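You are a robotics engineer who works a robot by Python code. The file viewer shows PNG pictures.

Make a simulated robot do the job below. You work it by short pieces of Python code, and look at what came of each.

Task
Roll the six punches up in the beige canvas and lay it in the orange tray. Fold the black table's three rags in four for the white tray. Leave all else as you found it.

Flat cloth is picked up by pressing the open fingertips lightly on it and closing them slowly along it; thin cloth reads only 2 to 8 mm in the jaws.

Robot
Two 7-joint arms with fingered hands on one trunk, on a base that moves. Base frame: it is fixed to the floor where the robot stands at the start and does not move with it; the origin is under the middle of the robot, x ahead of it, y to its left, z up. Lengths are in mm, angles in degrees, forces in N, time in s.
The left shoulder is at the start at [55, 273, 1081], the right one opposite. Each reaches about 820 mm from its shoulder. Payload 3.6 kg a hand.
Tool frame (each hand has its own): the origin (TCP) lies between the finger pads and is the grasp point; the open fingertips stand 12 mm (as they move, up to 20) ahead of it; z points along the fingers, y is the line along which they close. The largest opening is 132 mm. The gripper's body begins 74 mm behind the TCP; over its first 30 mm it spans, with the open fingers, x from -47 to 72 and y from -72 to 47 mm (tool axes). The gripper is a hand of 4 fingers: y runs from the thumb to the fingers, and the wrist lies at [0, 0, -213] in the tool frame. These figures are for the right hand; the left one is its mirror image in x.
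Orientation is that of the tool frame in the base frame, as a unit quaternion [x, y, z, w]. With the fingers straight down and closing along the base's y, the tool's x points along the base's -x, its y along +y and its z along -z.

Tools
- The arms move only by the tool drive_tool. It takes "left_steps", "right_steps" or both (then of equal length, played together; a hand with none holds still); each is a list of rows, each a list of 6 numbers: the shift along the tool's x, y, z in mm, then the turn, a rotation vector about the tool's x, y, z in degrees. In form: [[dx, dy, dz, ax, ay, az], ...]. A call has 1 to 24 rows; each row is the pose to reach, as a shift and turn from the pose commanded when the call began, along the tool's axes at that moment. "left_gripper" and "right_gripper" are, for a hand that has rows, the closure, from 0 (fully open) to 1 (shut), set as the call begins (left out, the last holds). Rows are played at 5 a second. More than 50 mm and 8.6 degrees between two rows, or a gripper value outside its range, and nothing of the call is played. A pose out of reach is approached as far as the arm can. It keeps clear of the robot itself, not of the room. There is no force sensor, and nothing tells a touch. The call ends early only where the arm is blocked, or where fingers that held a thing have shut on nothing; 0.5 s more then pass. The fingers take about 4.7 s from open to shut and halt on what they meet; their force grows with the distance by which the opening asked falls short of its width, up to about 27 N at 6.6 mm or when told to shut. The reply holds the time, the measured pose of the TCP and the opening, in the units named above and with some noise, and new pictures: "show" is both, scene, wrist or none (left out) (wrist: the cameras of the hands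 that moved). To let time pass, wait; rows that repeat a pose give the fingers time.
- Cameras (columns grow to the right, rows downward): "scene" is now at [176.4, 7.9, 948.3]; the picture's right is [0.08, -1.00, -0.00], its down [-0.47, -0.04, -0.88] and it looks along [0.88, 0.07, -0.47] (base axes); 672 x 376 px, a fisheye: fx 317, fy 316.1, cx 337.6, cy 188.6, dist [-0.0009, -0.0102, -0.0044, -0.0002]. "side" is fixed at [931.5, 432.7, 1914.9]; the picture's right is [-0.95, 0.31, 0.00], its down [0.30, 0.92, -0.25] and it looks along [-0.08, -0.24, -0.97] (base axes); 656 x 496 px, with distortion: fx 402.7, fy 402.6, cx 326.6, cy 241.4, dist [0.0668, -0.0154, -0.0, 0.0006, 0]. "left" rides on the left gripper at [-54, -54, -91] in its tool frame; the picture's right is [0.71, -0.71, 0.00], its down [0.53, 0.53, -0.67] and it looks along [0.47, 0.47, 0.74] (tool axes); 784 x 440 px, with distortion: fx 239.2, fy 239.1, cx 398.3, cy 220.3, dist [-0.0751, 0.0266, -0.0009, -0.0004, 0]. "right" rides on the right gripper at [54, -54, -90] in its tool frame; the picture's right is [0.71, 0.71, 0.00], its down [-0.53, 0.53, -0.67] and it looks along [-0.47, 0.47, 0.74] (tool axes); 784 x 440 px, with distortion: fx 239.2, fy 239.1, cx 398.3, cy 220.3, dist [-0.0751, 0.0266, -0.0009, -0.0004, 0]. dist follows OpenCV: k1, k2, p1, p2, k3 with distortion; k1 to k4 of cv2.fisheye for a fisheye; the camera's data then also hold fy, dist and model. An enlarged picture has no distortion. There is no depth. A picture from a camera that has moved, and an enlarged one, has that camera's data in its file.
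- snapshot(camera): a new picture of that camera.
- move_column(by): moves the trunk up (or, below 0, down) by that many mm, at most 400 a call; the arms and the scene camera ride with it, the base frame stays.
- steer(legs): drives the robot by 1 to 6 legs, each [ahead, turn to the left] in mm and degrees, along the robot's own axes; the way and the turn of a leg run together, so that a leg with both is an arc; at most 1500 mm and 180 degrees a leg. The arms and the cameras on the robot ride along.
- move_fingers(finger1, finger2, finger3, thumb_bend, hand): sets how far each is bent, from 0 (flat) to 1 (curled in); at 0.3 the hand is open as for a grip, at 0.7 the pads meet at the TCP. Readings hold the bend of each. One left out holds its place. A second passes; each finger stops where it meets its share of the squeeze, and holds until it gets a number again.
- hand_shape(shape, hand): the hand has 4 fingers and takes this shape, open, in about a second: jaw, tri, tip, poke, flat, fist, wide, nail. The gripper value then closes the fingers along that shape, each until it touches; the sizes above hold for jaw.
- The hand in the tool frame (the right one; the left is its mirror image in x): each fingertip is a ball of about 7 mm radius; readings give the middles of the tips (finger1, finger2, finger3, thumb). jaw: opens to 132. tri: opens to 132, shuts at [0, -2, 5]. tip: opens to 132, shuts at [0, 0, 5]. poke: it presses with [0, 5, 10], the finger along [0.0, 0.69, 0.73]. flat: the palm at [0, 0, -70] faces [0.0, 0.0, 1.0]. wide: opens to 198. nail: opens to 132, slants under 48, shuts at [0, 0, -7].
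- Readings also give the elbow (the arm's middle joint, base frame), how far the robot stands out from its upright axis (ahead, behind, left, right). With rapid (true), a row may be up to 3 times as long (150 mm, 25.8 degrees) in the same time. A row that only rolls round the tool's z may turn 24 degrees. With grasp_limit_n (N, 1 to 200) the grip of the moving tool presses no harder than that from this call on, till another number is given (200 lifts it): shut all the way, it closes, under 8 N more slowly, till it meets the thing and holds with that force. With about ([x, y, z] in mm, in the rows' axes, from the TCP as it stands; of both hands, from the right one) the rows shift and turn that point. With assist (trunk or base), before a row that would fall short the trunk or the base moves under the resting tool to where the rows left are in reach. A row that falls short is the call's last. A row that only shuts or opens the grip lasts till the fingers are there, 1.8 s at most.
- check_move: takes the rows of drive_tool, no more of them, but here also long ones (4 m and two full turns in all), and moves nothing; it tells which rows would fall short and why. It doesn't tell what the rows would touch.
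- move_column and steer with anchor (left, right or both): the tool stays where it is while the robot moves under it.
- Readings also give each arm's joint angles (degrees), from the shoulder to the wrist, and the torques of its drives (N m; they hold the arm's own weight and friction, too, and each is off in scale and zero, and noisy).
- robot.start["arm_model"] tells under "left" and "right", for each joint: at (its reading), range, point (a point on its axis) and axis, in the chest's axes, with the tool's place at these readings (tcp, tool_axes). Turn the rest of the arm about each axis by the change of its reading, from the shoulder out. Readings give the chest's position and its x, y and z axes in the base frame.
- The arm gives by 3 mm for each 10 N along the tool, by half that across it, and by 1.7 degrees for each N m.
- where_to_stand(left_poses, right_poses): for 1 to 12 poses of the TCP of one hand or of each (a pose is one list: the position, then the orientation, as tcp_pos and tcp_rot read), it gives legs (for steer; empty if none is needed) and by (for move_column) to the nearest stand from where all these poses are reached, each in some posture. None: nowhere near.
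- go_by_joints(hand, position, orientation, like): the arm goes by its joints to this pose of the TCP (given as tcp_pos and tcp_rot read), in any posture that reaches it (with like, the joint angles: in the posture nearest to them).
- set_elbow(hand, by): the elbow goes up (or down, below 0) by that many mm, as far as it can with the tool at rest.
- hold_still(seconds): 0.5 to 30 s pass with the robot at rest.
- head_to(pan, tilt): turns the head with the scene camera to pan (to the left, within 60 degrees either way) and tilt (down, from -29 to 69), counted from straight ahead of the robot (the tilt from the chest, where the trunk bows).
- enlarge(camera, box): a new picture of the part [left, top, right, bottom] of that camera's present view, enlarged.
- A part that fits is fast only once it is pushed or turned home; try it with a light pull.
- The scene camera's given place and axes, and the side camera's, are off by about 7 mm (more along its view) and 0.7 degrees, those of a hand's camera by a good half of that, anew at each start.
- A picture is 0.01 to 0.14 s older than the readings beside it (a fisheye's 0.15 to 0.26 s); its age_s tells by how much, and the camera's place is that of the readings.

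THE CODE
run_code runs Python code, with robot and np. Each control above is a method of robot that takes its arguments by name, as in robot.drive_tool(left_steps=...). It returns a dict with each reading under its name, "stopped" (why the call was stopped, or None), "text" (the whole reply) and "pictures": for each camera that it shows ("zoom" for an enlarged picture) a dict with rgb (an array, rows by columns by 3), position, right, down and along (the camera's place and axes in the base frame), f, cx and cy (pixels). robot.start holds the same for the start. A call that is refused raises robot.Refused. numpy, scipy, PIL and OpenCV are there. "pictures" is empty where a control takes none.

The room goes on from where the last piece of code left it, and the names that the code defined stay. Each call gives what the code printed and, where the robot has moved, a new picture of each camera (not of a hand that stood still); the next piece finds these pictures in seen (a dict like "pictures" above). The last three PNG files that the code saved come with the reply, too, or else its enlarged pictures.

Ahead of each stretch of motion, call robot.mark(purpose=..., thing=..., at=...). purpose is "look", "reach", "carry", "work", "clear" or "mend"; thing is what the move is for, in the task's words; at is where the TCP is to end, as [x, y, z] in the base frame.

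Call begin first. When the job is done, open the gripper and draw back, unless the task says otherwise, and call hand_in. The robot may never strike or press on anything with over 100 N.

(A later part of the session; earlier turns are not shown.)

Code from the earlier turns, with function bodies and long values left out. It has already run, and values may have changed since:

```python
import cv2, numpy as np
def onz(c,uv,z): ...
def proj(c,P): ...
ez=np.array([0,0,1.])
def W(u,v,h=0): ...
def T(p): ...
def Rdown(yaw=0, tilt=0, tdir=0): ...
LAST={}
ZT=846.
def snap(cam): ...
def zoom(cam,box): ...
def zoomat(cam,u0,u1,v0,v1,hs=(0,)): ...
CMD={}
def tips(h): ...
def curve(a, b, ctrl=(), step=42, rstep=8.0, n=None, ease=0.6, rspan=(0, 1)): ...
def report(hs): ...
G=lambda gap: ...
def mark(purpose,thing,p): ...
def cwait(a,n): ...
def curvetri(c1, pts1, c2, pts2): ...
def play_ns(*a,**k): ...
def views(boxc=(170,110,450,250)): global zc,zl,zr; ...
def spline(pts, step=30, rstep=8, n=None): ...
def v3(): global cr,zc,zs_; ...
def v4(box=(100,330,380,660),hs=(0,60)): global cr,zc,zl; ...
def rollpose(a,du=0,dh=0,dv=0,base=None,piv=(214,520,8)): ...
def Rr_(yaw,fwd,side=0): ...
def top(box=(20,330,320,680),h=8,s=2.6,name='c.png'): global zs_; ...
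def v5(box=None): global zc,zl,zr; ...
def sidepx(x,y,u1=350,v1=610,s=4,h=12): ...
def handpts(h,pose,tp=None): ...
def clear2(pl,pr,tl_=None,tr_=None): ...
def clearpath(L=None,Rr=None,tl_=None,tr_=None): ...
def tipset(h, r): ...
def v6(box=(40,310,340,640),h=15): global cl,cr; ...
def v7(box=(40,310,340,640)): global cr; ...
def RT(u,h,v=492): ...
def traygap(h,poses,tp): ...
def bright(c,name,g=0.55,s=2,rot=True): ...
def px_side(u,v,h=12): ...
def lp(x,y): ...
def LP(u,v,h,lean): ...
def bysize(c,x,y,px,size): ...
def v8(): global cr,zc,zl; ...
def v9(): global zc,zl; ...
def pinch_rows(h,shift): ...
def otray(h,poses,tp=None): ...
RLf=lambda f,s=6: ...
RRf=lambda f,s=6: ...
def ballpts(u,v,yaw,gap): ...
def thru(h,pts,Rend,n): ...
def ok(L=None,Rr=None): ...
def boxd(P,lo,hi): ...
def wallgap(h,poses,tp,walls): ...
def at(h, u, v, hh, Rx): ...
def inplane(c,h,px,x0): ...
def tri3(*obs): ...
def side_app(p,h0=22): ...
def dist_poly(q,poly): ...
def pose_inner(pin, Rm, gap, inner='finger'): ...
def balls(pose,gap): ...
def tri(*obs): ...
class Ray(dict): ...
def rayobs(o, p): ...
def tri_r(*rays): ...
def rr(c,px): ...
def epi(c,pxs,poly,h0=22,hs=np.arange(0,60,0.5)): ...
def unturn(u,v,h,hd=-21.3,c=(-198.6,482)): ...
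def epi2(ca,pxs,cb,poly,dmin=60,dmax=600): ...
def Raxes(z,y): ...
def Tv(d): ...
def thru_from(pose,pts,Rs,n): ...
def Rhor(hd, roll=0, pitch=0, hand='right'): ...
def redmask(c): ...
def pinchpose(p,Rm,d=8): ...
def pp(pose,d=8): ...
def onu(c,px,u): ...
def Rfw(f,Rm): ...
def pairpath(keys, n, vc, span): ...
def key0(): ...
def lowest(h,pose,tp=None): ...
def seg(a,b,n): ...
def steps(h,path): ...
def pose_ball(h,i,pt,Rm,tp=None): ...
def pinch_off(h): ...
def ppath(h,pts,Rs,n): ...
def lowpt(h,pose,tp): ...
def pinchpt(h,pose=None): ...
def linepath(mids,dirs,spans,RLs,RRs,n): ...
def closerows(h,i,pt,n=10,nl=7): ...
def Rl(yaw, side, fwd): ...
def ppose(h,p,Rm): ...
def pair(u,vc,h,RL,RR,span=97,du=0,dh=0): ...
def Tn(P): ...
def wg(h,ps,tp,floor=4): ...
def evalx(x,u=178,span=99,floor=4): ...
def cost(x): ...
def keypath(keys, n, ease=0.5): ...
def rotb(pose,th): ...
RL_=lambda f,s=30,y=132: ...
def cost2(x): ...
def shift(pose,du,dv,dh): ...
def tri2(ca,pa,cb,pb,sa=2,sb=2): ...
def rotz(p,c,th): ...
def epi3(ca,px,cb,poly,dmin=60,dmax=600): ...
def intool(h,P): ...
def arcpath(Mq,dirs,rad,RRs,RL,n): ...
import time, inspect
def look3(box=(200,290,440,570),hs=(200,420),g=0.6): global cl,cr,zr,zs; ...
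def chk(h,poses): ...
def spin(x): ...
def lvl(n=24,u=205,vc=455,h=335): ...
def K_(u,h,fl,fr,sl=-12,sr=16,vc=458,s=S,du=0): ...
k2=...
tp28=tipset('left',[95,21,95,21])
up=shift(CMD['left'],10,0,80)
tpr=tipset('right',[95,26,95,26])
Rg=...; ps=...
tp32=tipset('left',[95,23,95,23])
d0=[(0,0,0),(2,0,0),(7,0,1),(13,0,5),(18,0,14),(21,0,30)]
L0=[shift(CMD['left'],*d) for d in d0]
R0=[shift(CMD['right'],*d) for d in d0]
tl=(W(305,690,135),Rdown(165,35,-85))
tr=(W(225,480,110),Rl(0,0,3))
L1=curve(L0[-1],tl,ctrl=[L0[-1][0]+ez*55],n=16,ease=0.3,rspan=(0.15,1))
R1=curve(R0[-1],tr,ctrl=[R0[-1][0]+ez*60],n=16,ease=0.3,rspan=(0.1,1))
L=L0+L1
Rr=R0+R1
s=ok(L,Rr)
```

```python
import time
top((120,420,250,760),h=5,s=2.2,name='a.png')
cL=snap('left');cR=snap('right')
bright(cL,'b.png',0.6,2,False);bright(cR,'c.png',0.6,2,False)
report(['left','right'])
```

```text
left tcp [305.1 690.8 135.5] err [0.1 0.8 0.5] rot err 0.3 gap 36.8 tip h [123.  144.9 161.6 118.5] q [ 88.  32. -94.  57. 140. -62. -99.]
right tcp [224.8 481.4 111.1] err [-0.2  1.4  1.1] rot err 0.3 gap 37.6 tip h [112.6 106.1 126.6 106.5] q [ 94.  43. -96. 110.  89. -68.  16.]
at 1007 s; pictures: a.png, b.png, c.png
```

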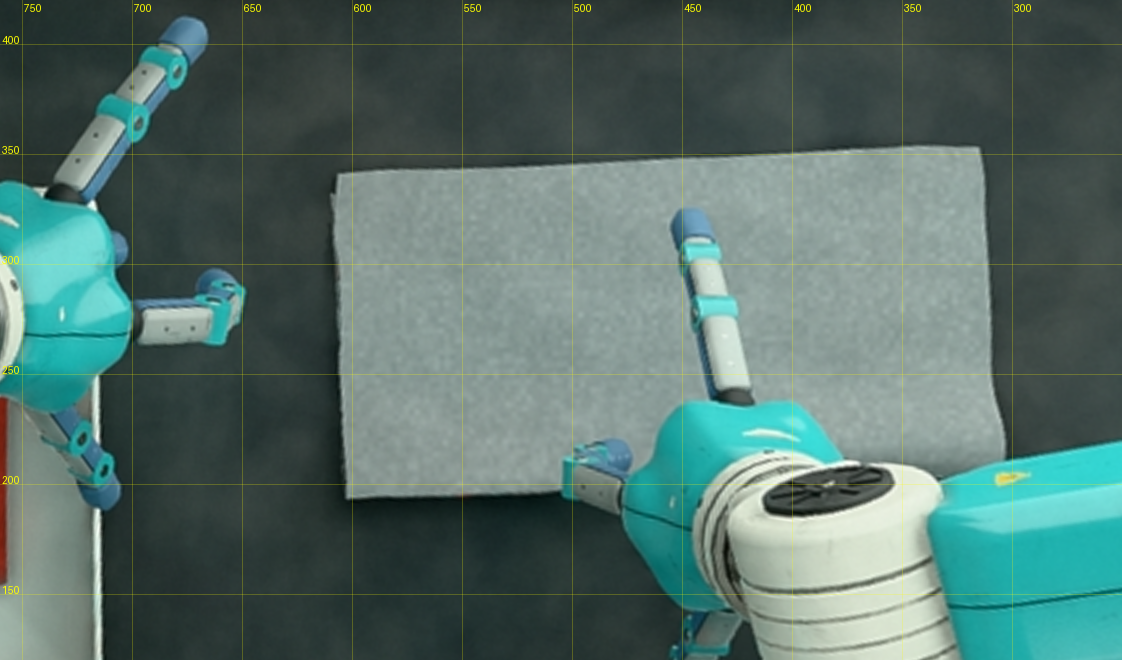

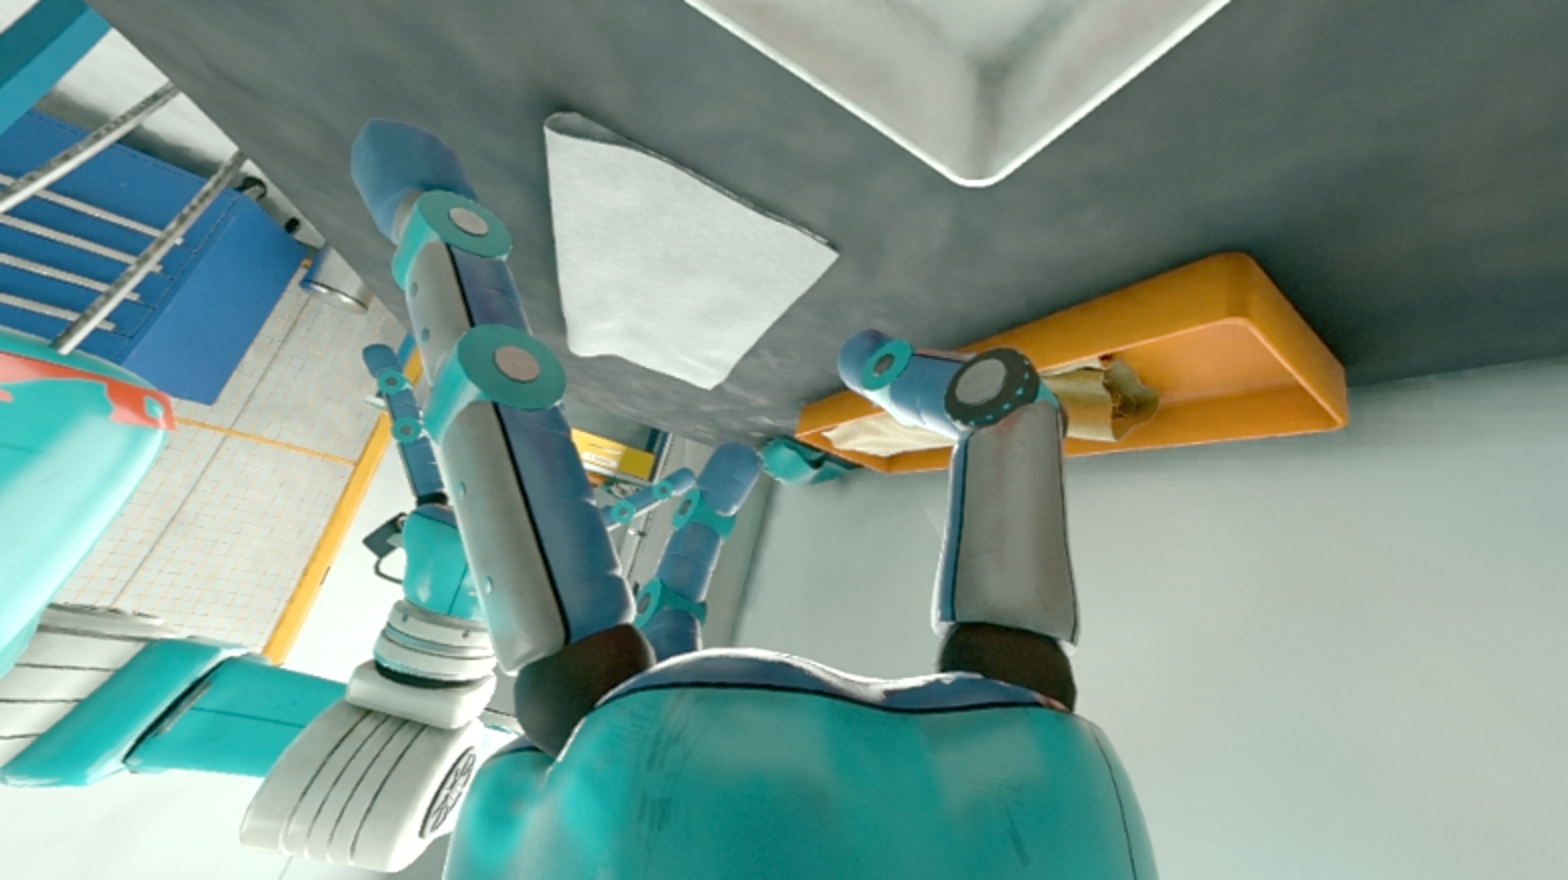

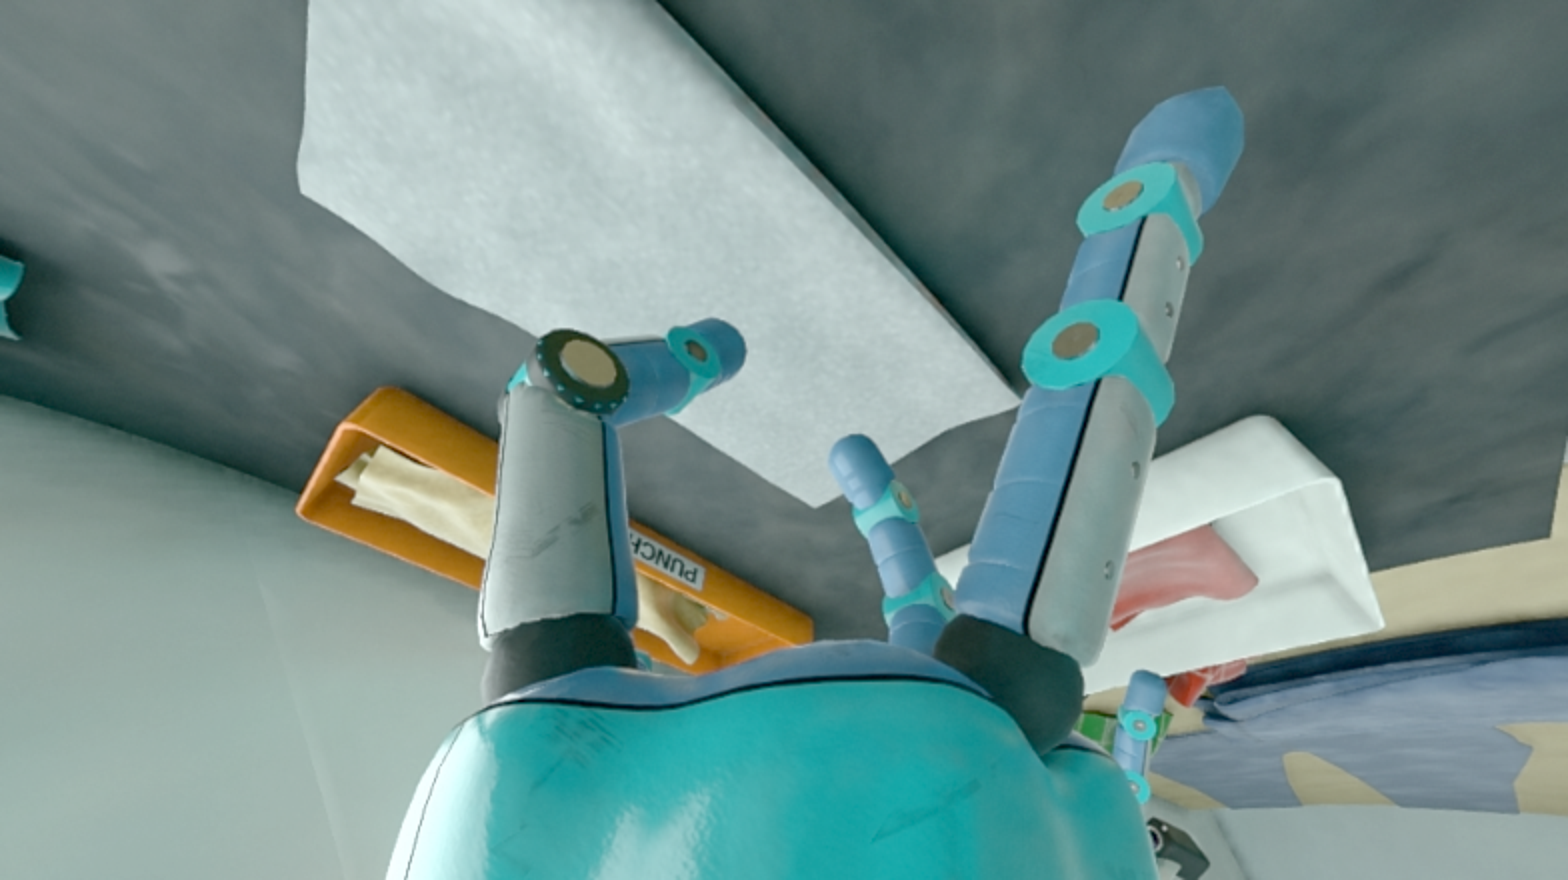

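```python
for hh in (4,8,12,15):
    print(hh,'R N',T(onz(cR,(1020/2,403/2),ZT+hh)).round(0),'R pair',T(onz(cR,(816/2,507/2),ZT+hh)).round(0),'L N',T(onz(cL,(545/2,122/2),ZT+hh)).round(0),'L pair',T(onz(cL,(838/2,254/2),ZT+hh)).round(0))
print(tri2(cR,(1020,403),cL,(546,125)))
print(tri2(cR,(816,507),cL,(838,255)))
print(LAST['right_fingertips'],LAST['left_fingertips'])
z=zoom('left',(255,40,435,141));bright(z,'a.png',0.6,2,False)
z=zoom('right',(400,150,560,262));bright(z,'b.png',0.6,2,False)
```

```text
4 R N [199. 618.   4.] R pair [340. 609.   4.] L N [188. 578.   4.] L pair [341. 595.   4.]
8 R N [198. 615.   8.] R pair [337. 606.   8.] L N [190. 583.   8.] L pair [339. 600.   8.]
12 R N [197. 611.  12.] R pair [333. 602.  12.] L N [192. 589.  12.] L pair [337. 605.  12.]
15 R N [197. 608.  15.] R pair [331. 599.  15.] L N [193. 593.  15.] L pair [335. 608.  15.]
(array([196. , 600.5,  22. ]), [0.5, 0.5])
(array([336.3, 603.6,  10.8]), [1.4, 1.4])
[[91.6, -0.6, -6.2], [-0.2, 25.7, 5.2], [-96.3, 0.6, -10.5], [0.3, -24.2, 4.5]] [[-91.8, 0.0, -6.3], [0.2, 24.9, 4.9], [95.9, -0.2, -9.4], [-0.3, -24.1, 4.8]]
at 1007 s; pictures: a.png, b.png
```

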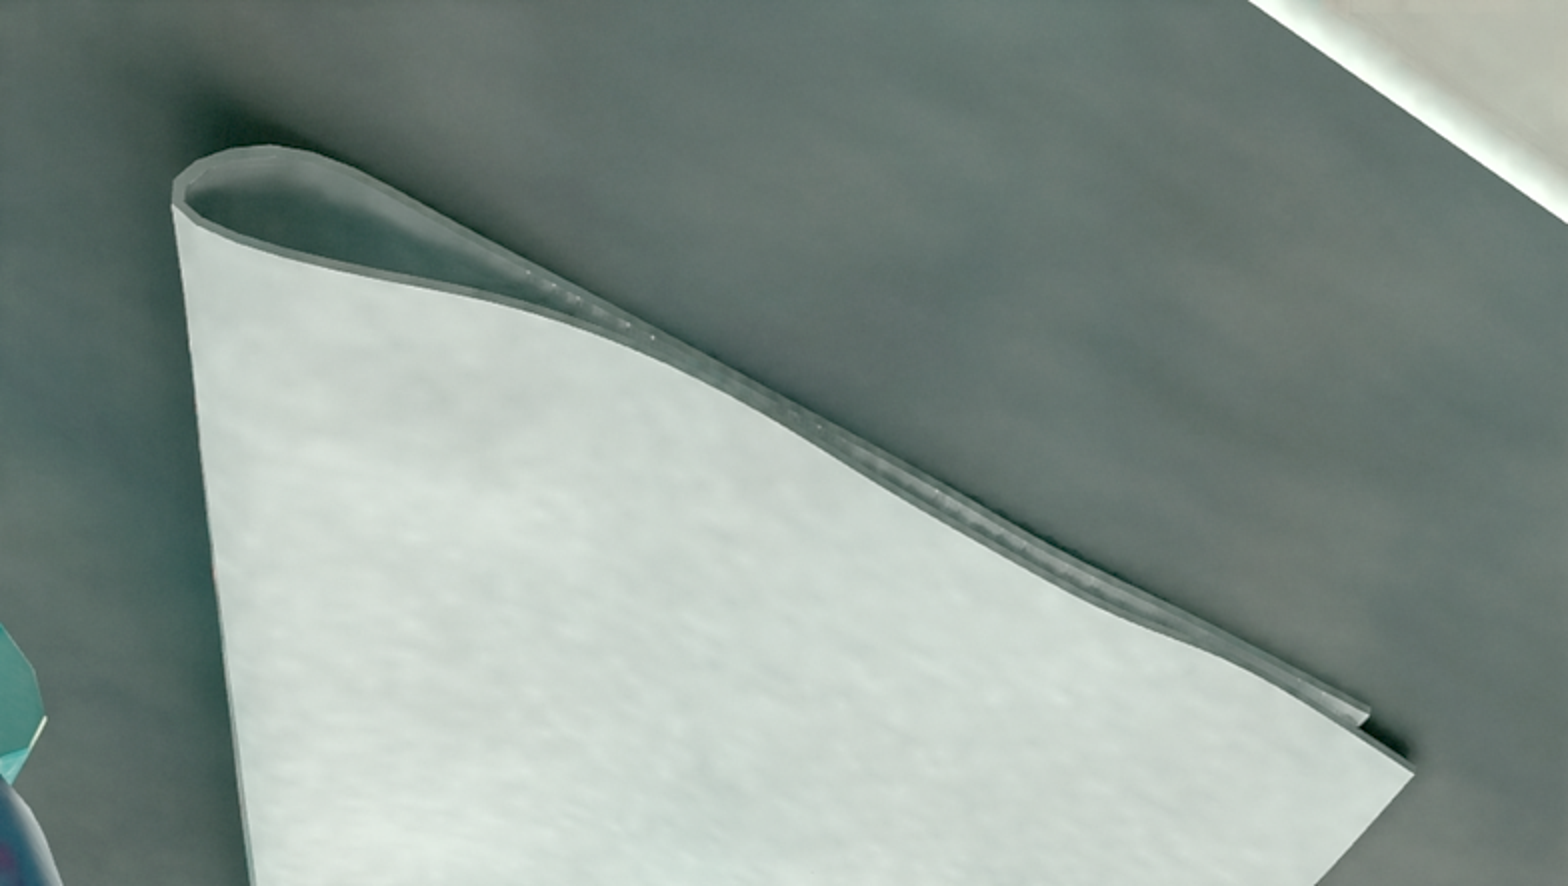

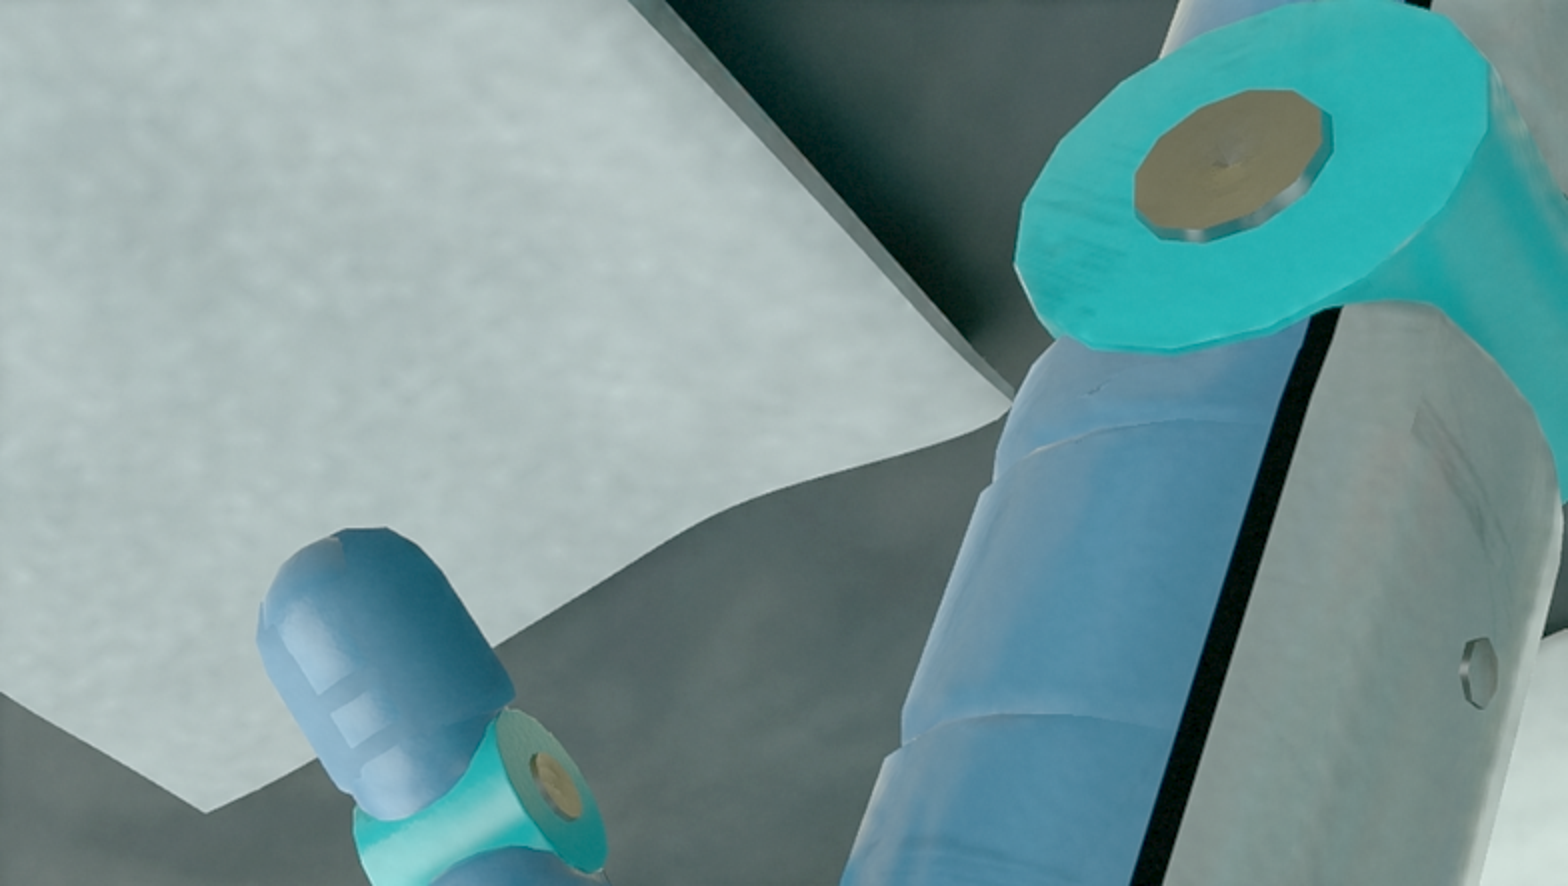

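```python
RN=Rl(0,-7,2)
tp=np.array(LAST['right_fingertips'])
pf=pose_ball('right',1,(203,623,34),RN)
print(Tn(pf[0]+pf[1].apply(tp)).round(0))
Rr=curve(CMD['right'],pf,ctrl=[W(205,580,95)],step=36)
print(len(Rr),chk('right',Rr),clearpath(None,Rr))
pd=pose_ball('right',1,(203,623,10),RN);print(Tn(pd[0]+pd[1].apply(tp)).round(0),clear2(CMD['left'],pd))
```

```text
[[111. 598.  45.]
 [203. 623.  34.]
 [298. 600.  56.]
 [202. 574.  41.]]
5 every row is in reach [117, 92, 71, 58, 49]
[[111. 598.  21.]
 [203. 623.  10.]
 [298. 600.  32.]
 [202. 574.  17.]] (np.float64(48.326753220646665), array([290., 665., 183.]), array([195., 624., 230.]))
at 1007 s; pictures: scene, side
```

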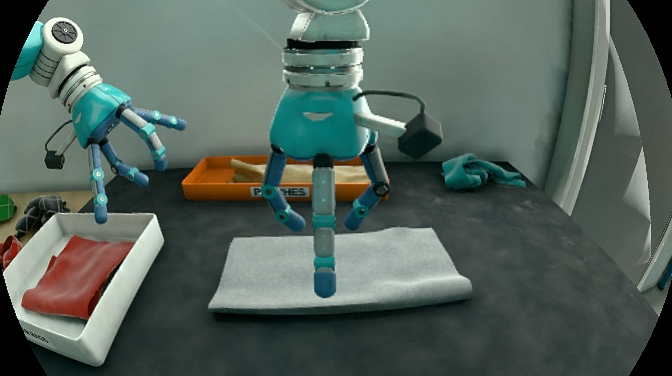

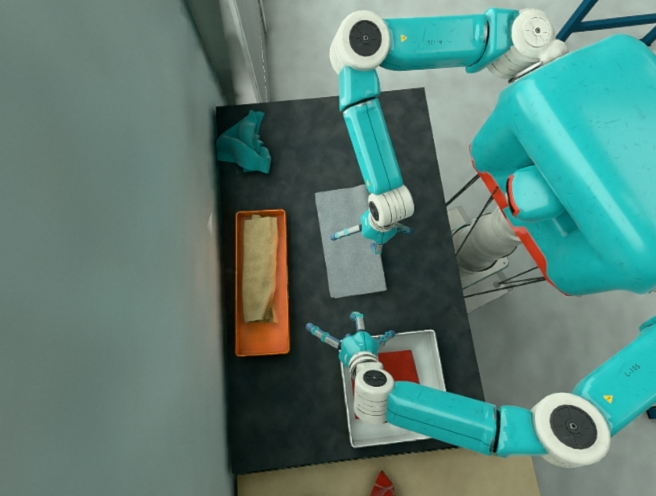

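```python
RN=Rl(0,-4,2)
pf=pose_ball('right',1,(203,623,34),RN)
Rr=curve(CMD['right'],pf,ctrl=[W(205,585,95)],step=34)
mark('reach','grey rag',pose_ball('right',1,(203,606,9),RN)[0])
play_ns(None,Rr)
print(T(tips('right')).round(0))
cR=snap('right');cL=snap('left')
zr=zoom('right',[270,90,560,300]); bright(zr,'a.png',0.8,2,False)
zl=zoom('left',[230,20,450,170]); bright(zl,'b.png',0.8,2,False)
zh=zoomat('scene',170,290,540,660,hs=(0,50)); bright(zh,'c.png',0.8,2,False)
```

```text
right tcp [203.  599.2  42.1] err [0.4 1.5 1.1] rot err 0.2 gap 37.6 tip h [44.9 35.2 56.1 39.3] q [ 89.  15. -96.  80.  90. -71.  12.]
[[111. 599.  45.]
 [203. 625.  35.]
 [299. 601.  56.]
 [203. 575.  39.]]
at 1009 s; pictures: scene, right, side, a.png, b.png, c.png
```

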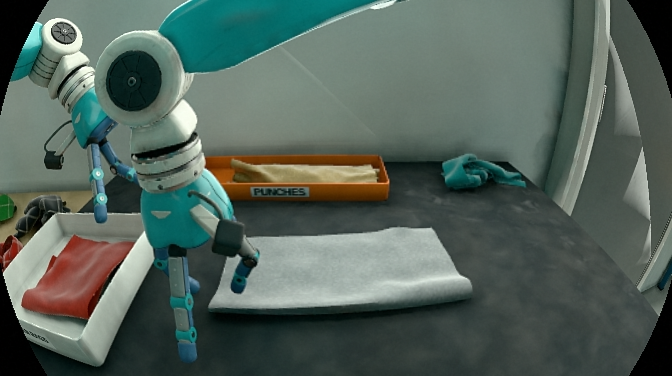

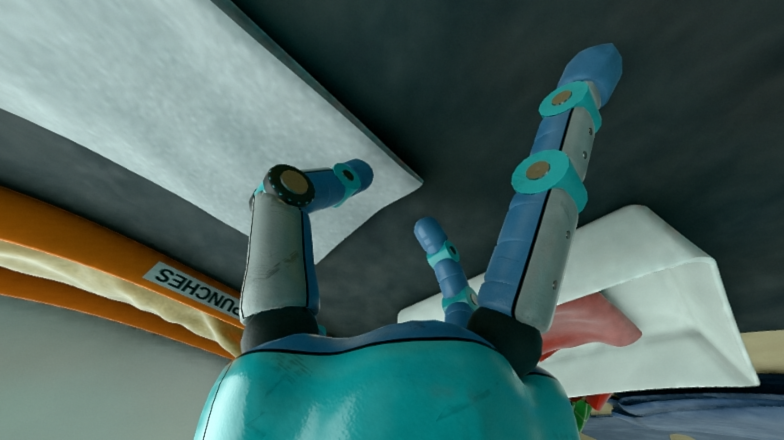

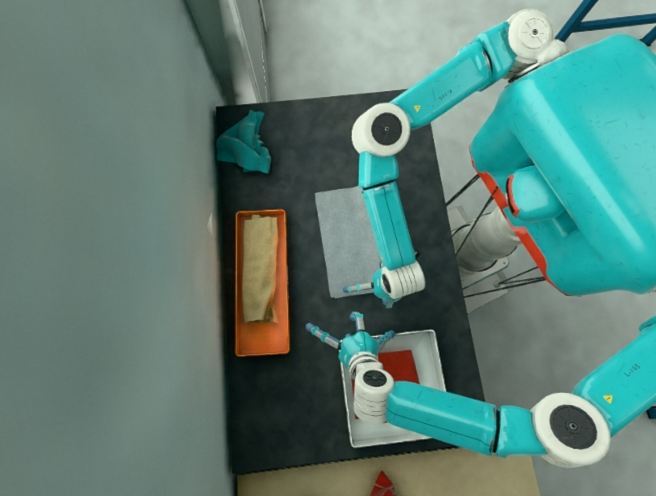

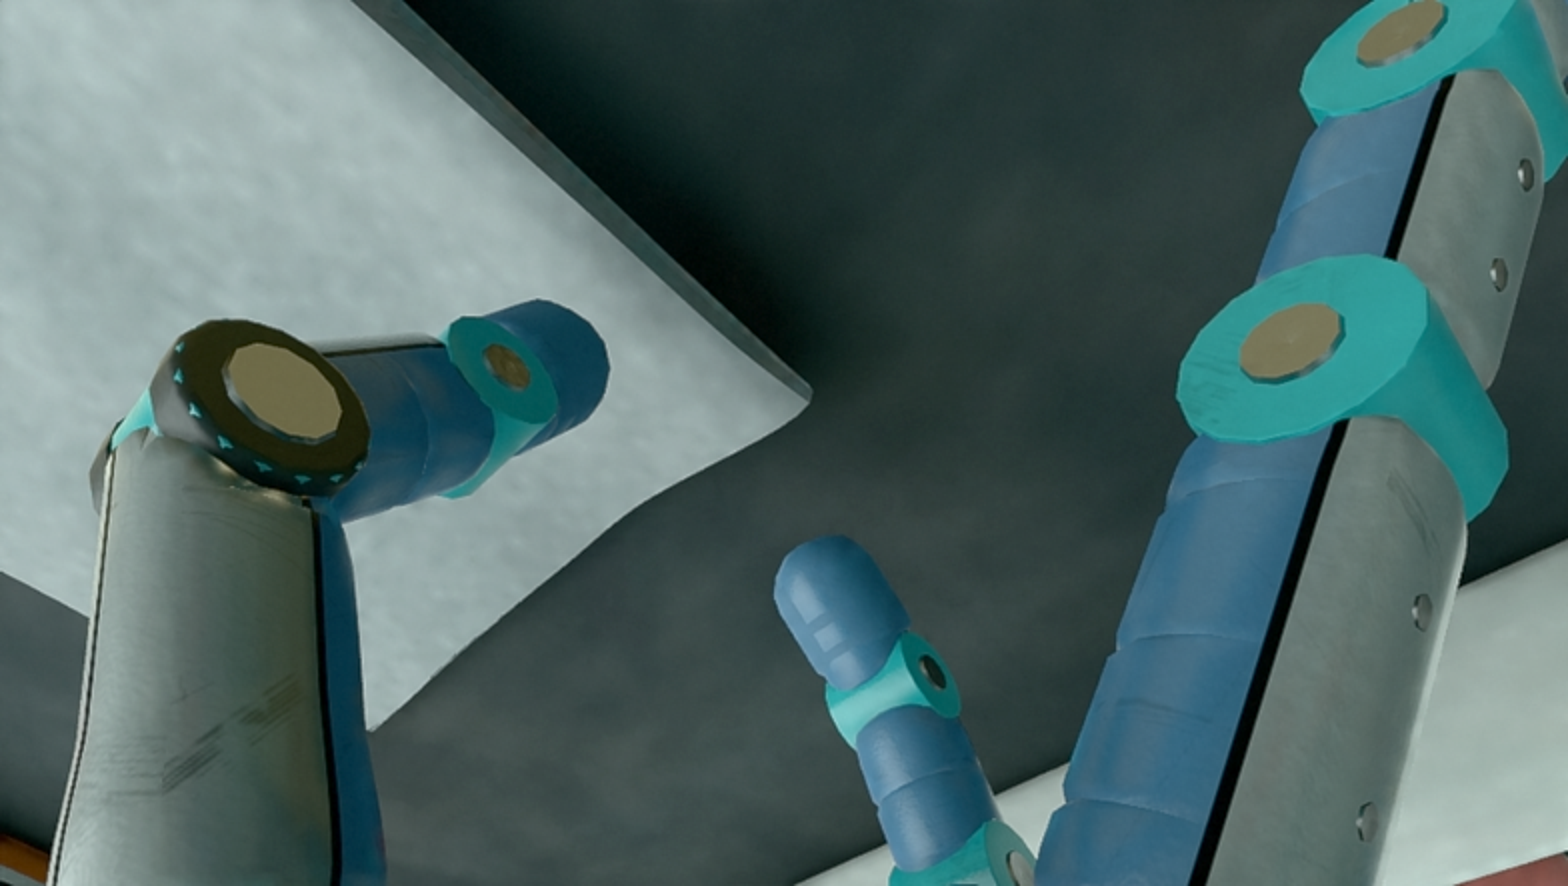

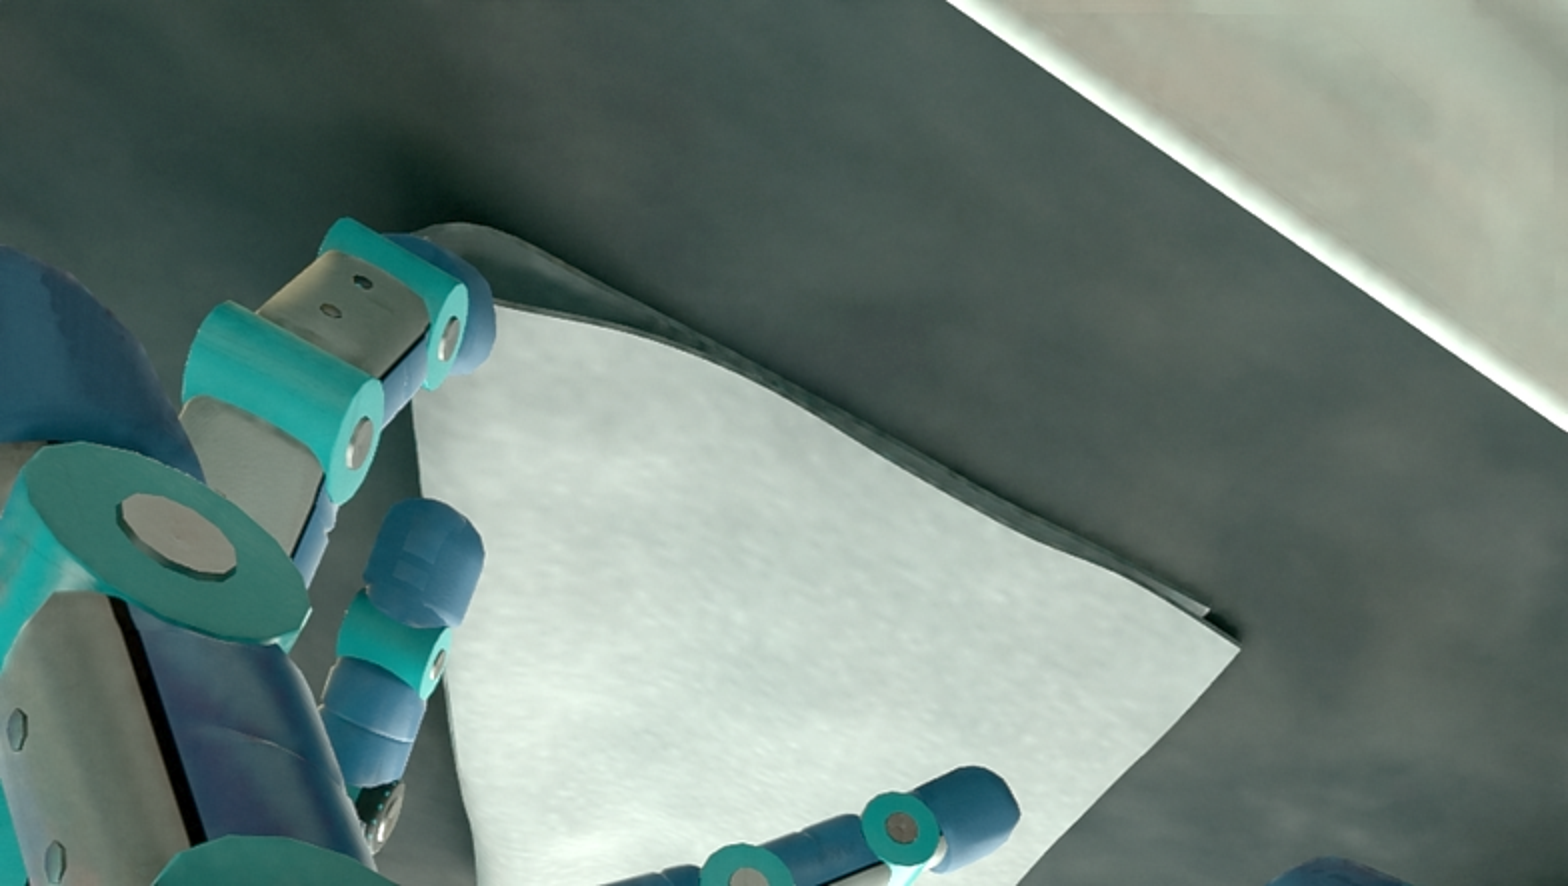

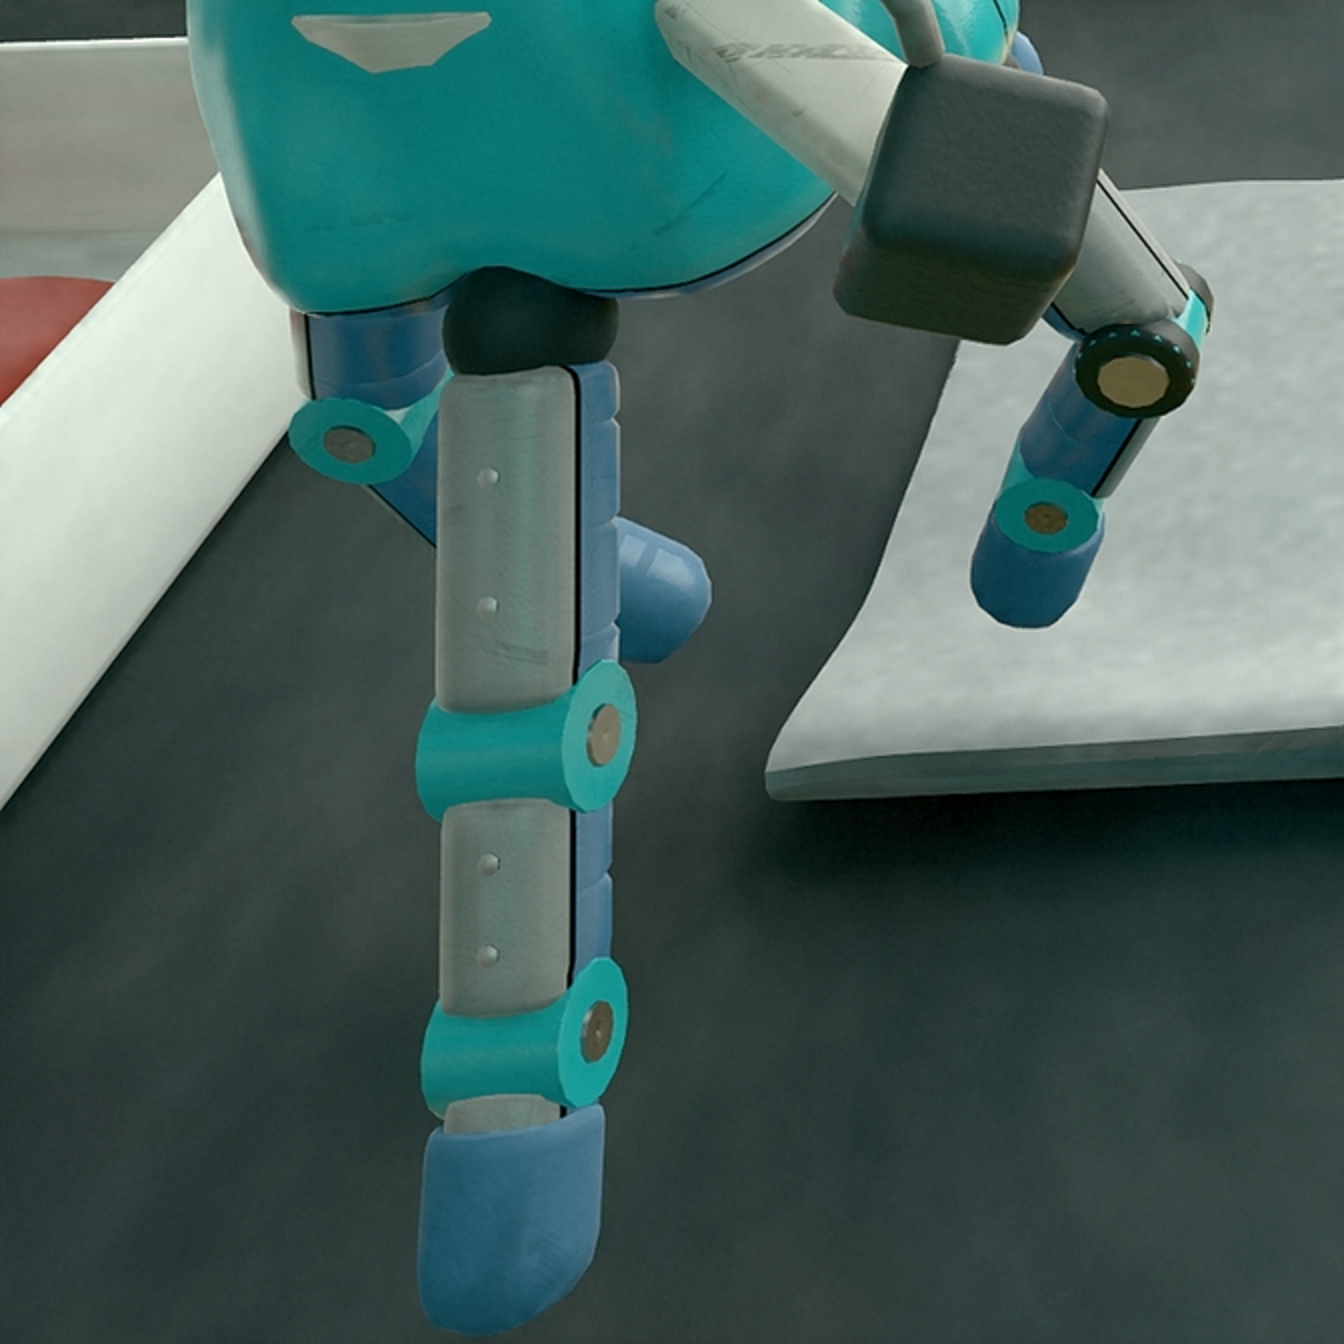

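```python
print(tri2(zr,(810,397),zh,(767,770)))
for hh in (14,18,22): print(hh,T(onz(zr,(810/2,397/2),ZT+hh)).round(0))
print(proj(zh,tips('right'))*2, proj(zr,tips('right'))*2)
```

```text
(array([189.2, 599.6,  24.9]), [1.8, 1.8])
14 [194. 607.  14.]
18 [192. 605.  18.]
22 [191. 603.  22.]
[[ 434.4 1301.8]
 [ 584.2  636.8]
 [ 931.8   98.8]
 [ 952.2  601.7]] [[1553.9  -73.6]
 [ 841.5  592.7]
 [ 308.4  874.4]
 [ 575.   382.6]]
at 1009 s; pictures: none, as the robot has not moved
```

```python
ps=pose_ball('right',1,(200,623,8.6),RN)
path=curve(CMD['right'],ps,ctrl=[ps[0]+18*ez],step=12)
play_ns(None,path); print(T(tips('right')).round(1))
zr=zoom('right',[270,90,560,300]); bright(zr,'a.png',0.8,1,False)
zl=zoom('left',[230,20,450,170]); bright(zl,'b.png',0.7,2,False)
zh=zoomat('scene',170,260,550,650,hs=(0,40)); bright(zh,'c.png',0.8,1,False)
```

```text
right tcp [200.  599.5  17.6] err [0.4 1.8 2. ] rot err 0.3 gap 38.0 tip h [20.2 10.7 31.8 14.7] q [ 88.  13. -98.  78.  90. -69.  12.]
[[108.2 599.1  20.2]
 [200.4 624.8  10.7]
 [295.8 601.1  31.8]
 [199.8 575.1  14.7]]
at 1010 s; pictures: scene, right, side, a.png, b.png, c.png
```

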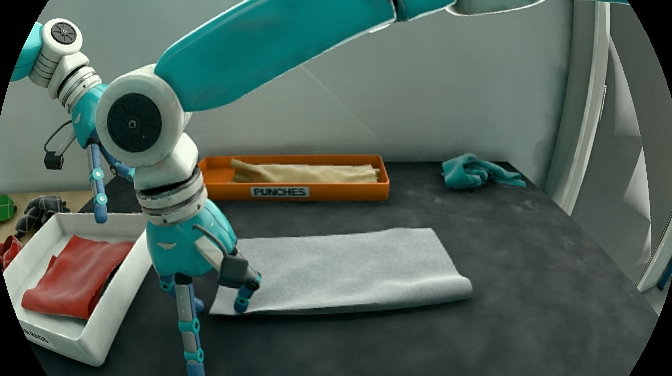

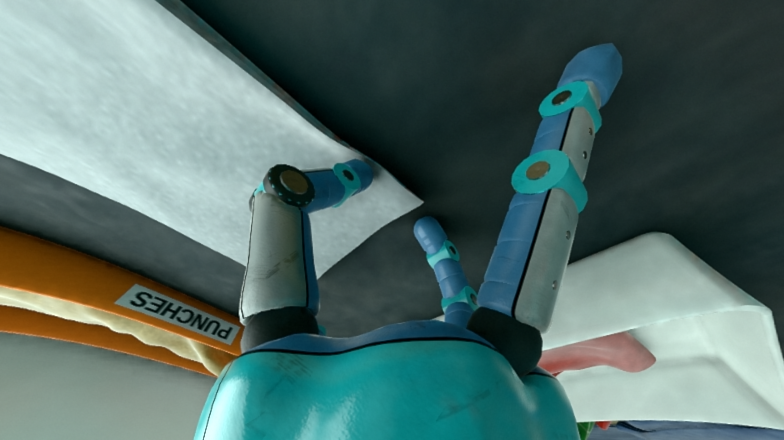

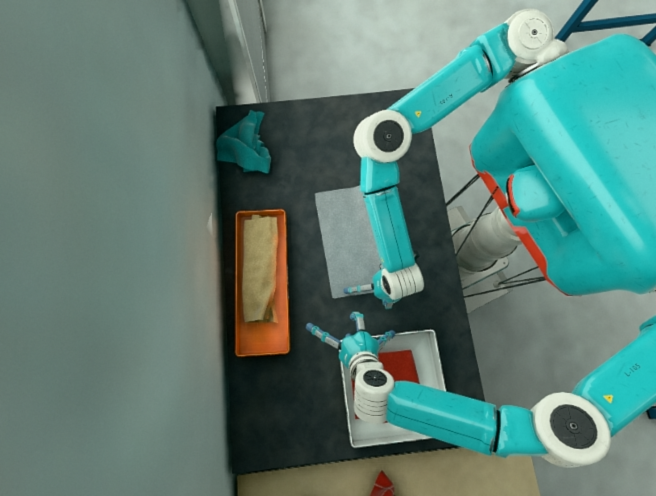

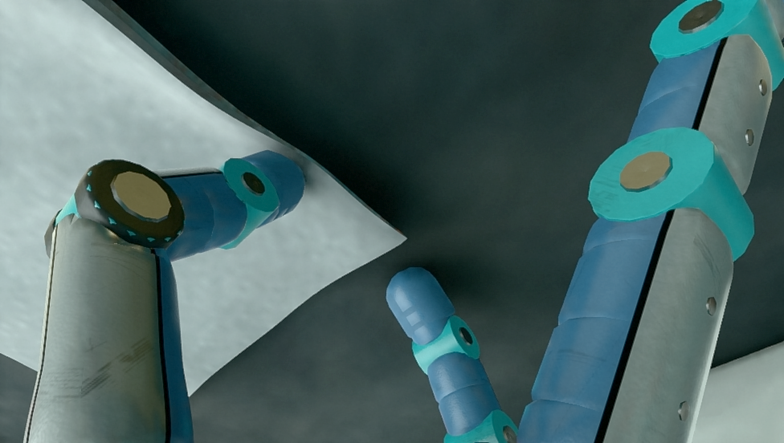

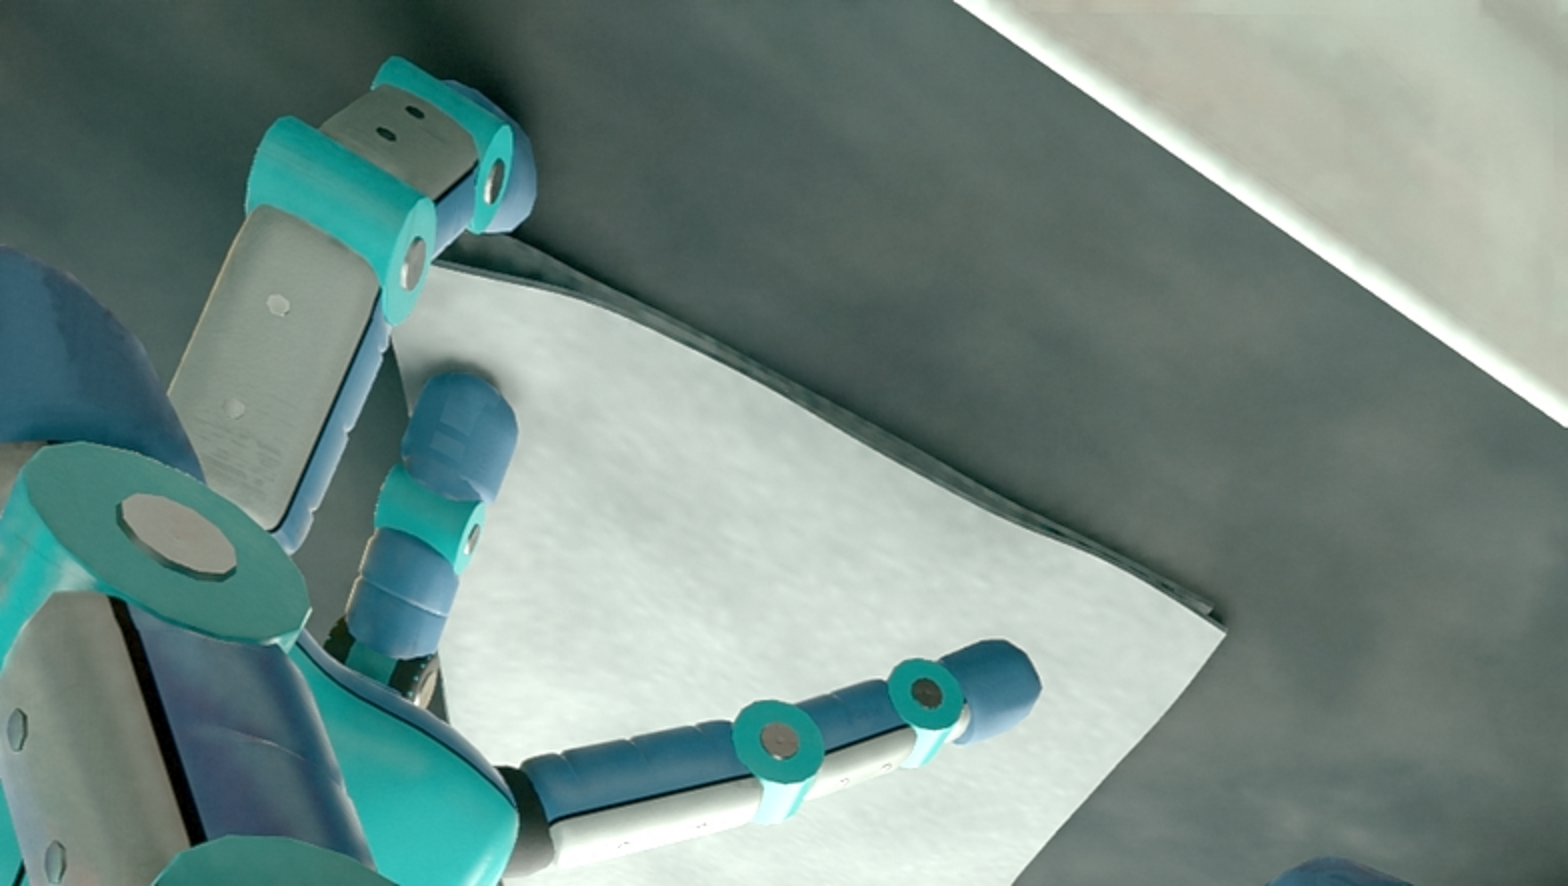

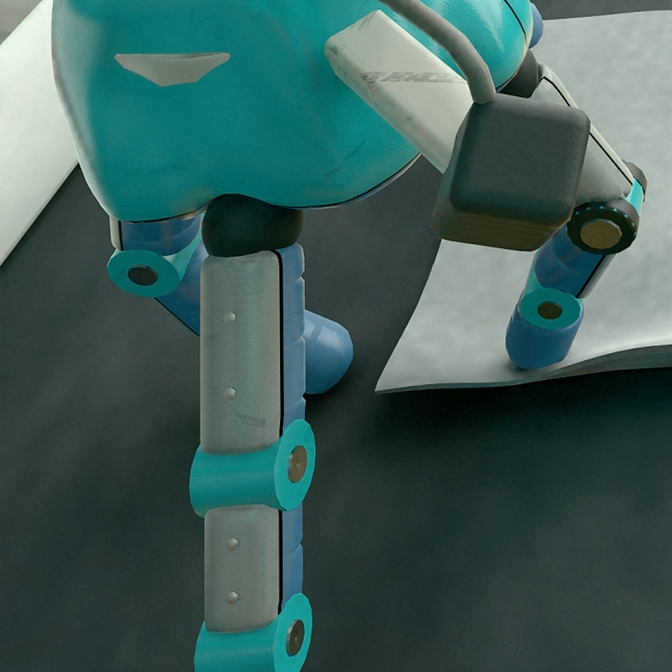

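```python
print(tri2(zr,(407,238),zh,(375,390),1,1))
for hh in (10,14,18,22): print(hh,T(onz(zr,(407,238),ZT+hh)).round(0))
z=zoom('left',[265,35,365,95]); bright(z,'b.png',0.6,2,False)
z2=zoom('right',[385,165,455,235]); bright(z2,'a.png',0.6,1,False)
```

```text
(array([182.5, 597. ,  24.3]), [1.7, 1.7])
10 [190. 607.  10.]
14 [188. 605.  14.]
18 [186. 603.  18.]
22 [184. 600.  22.]
at 1010 s; pictures: b.png, a.png
```

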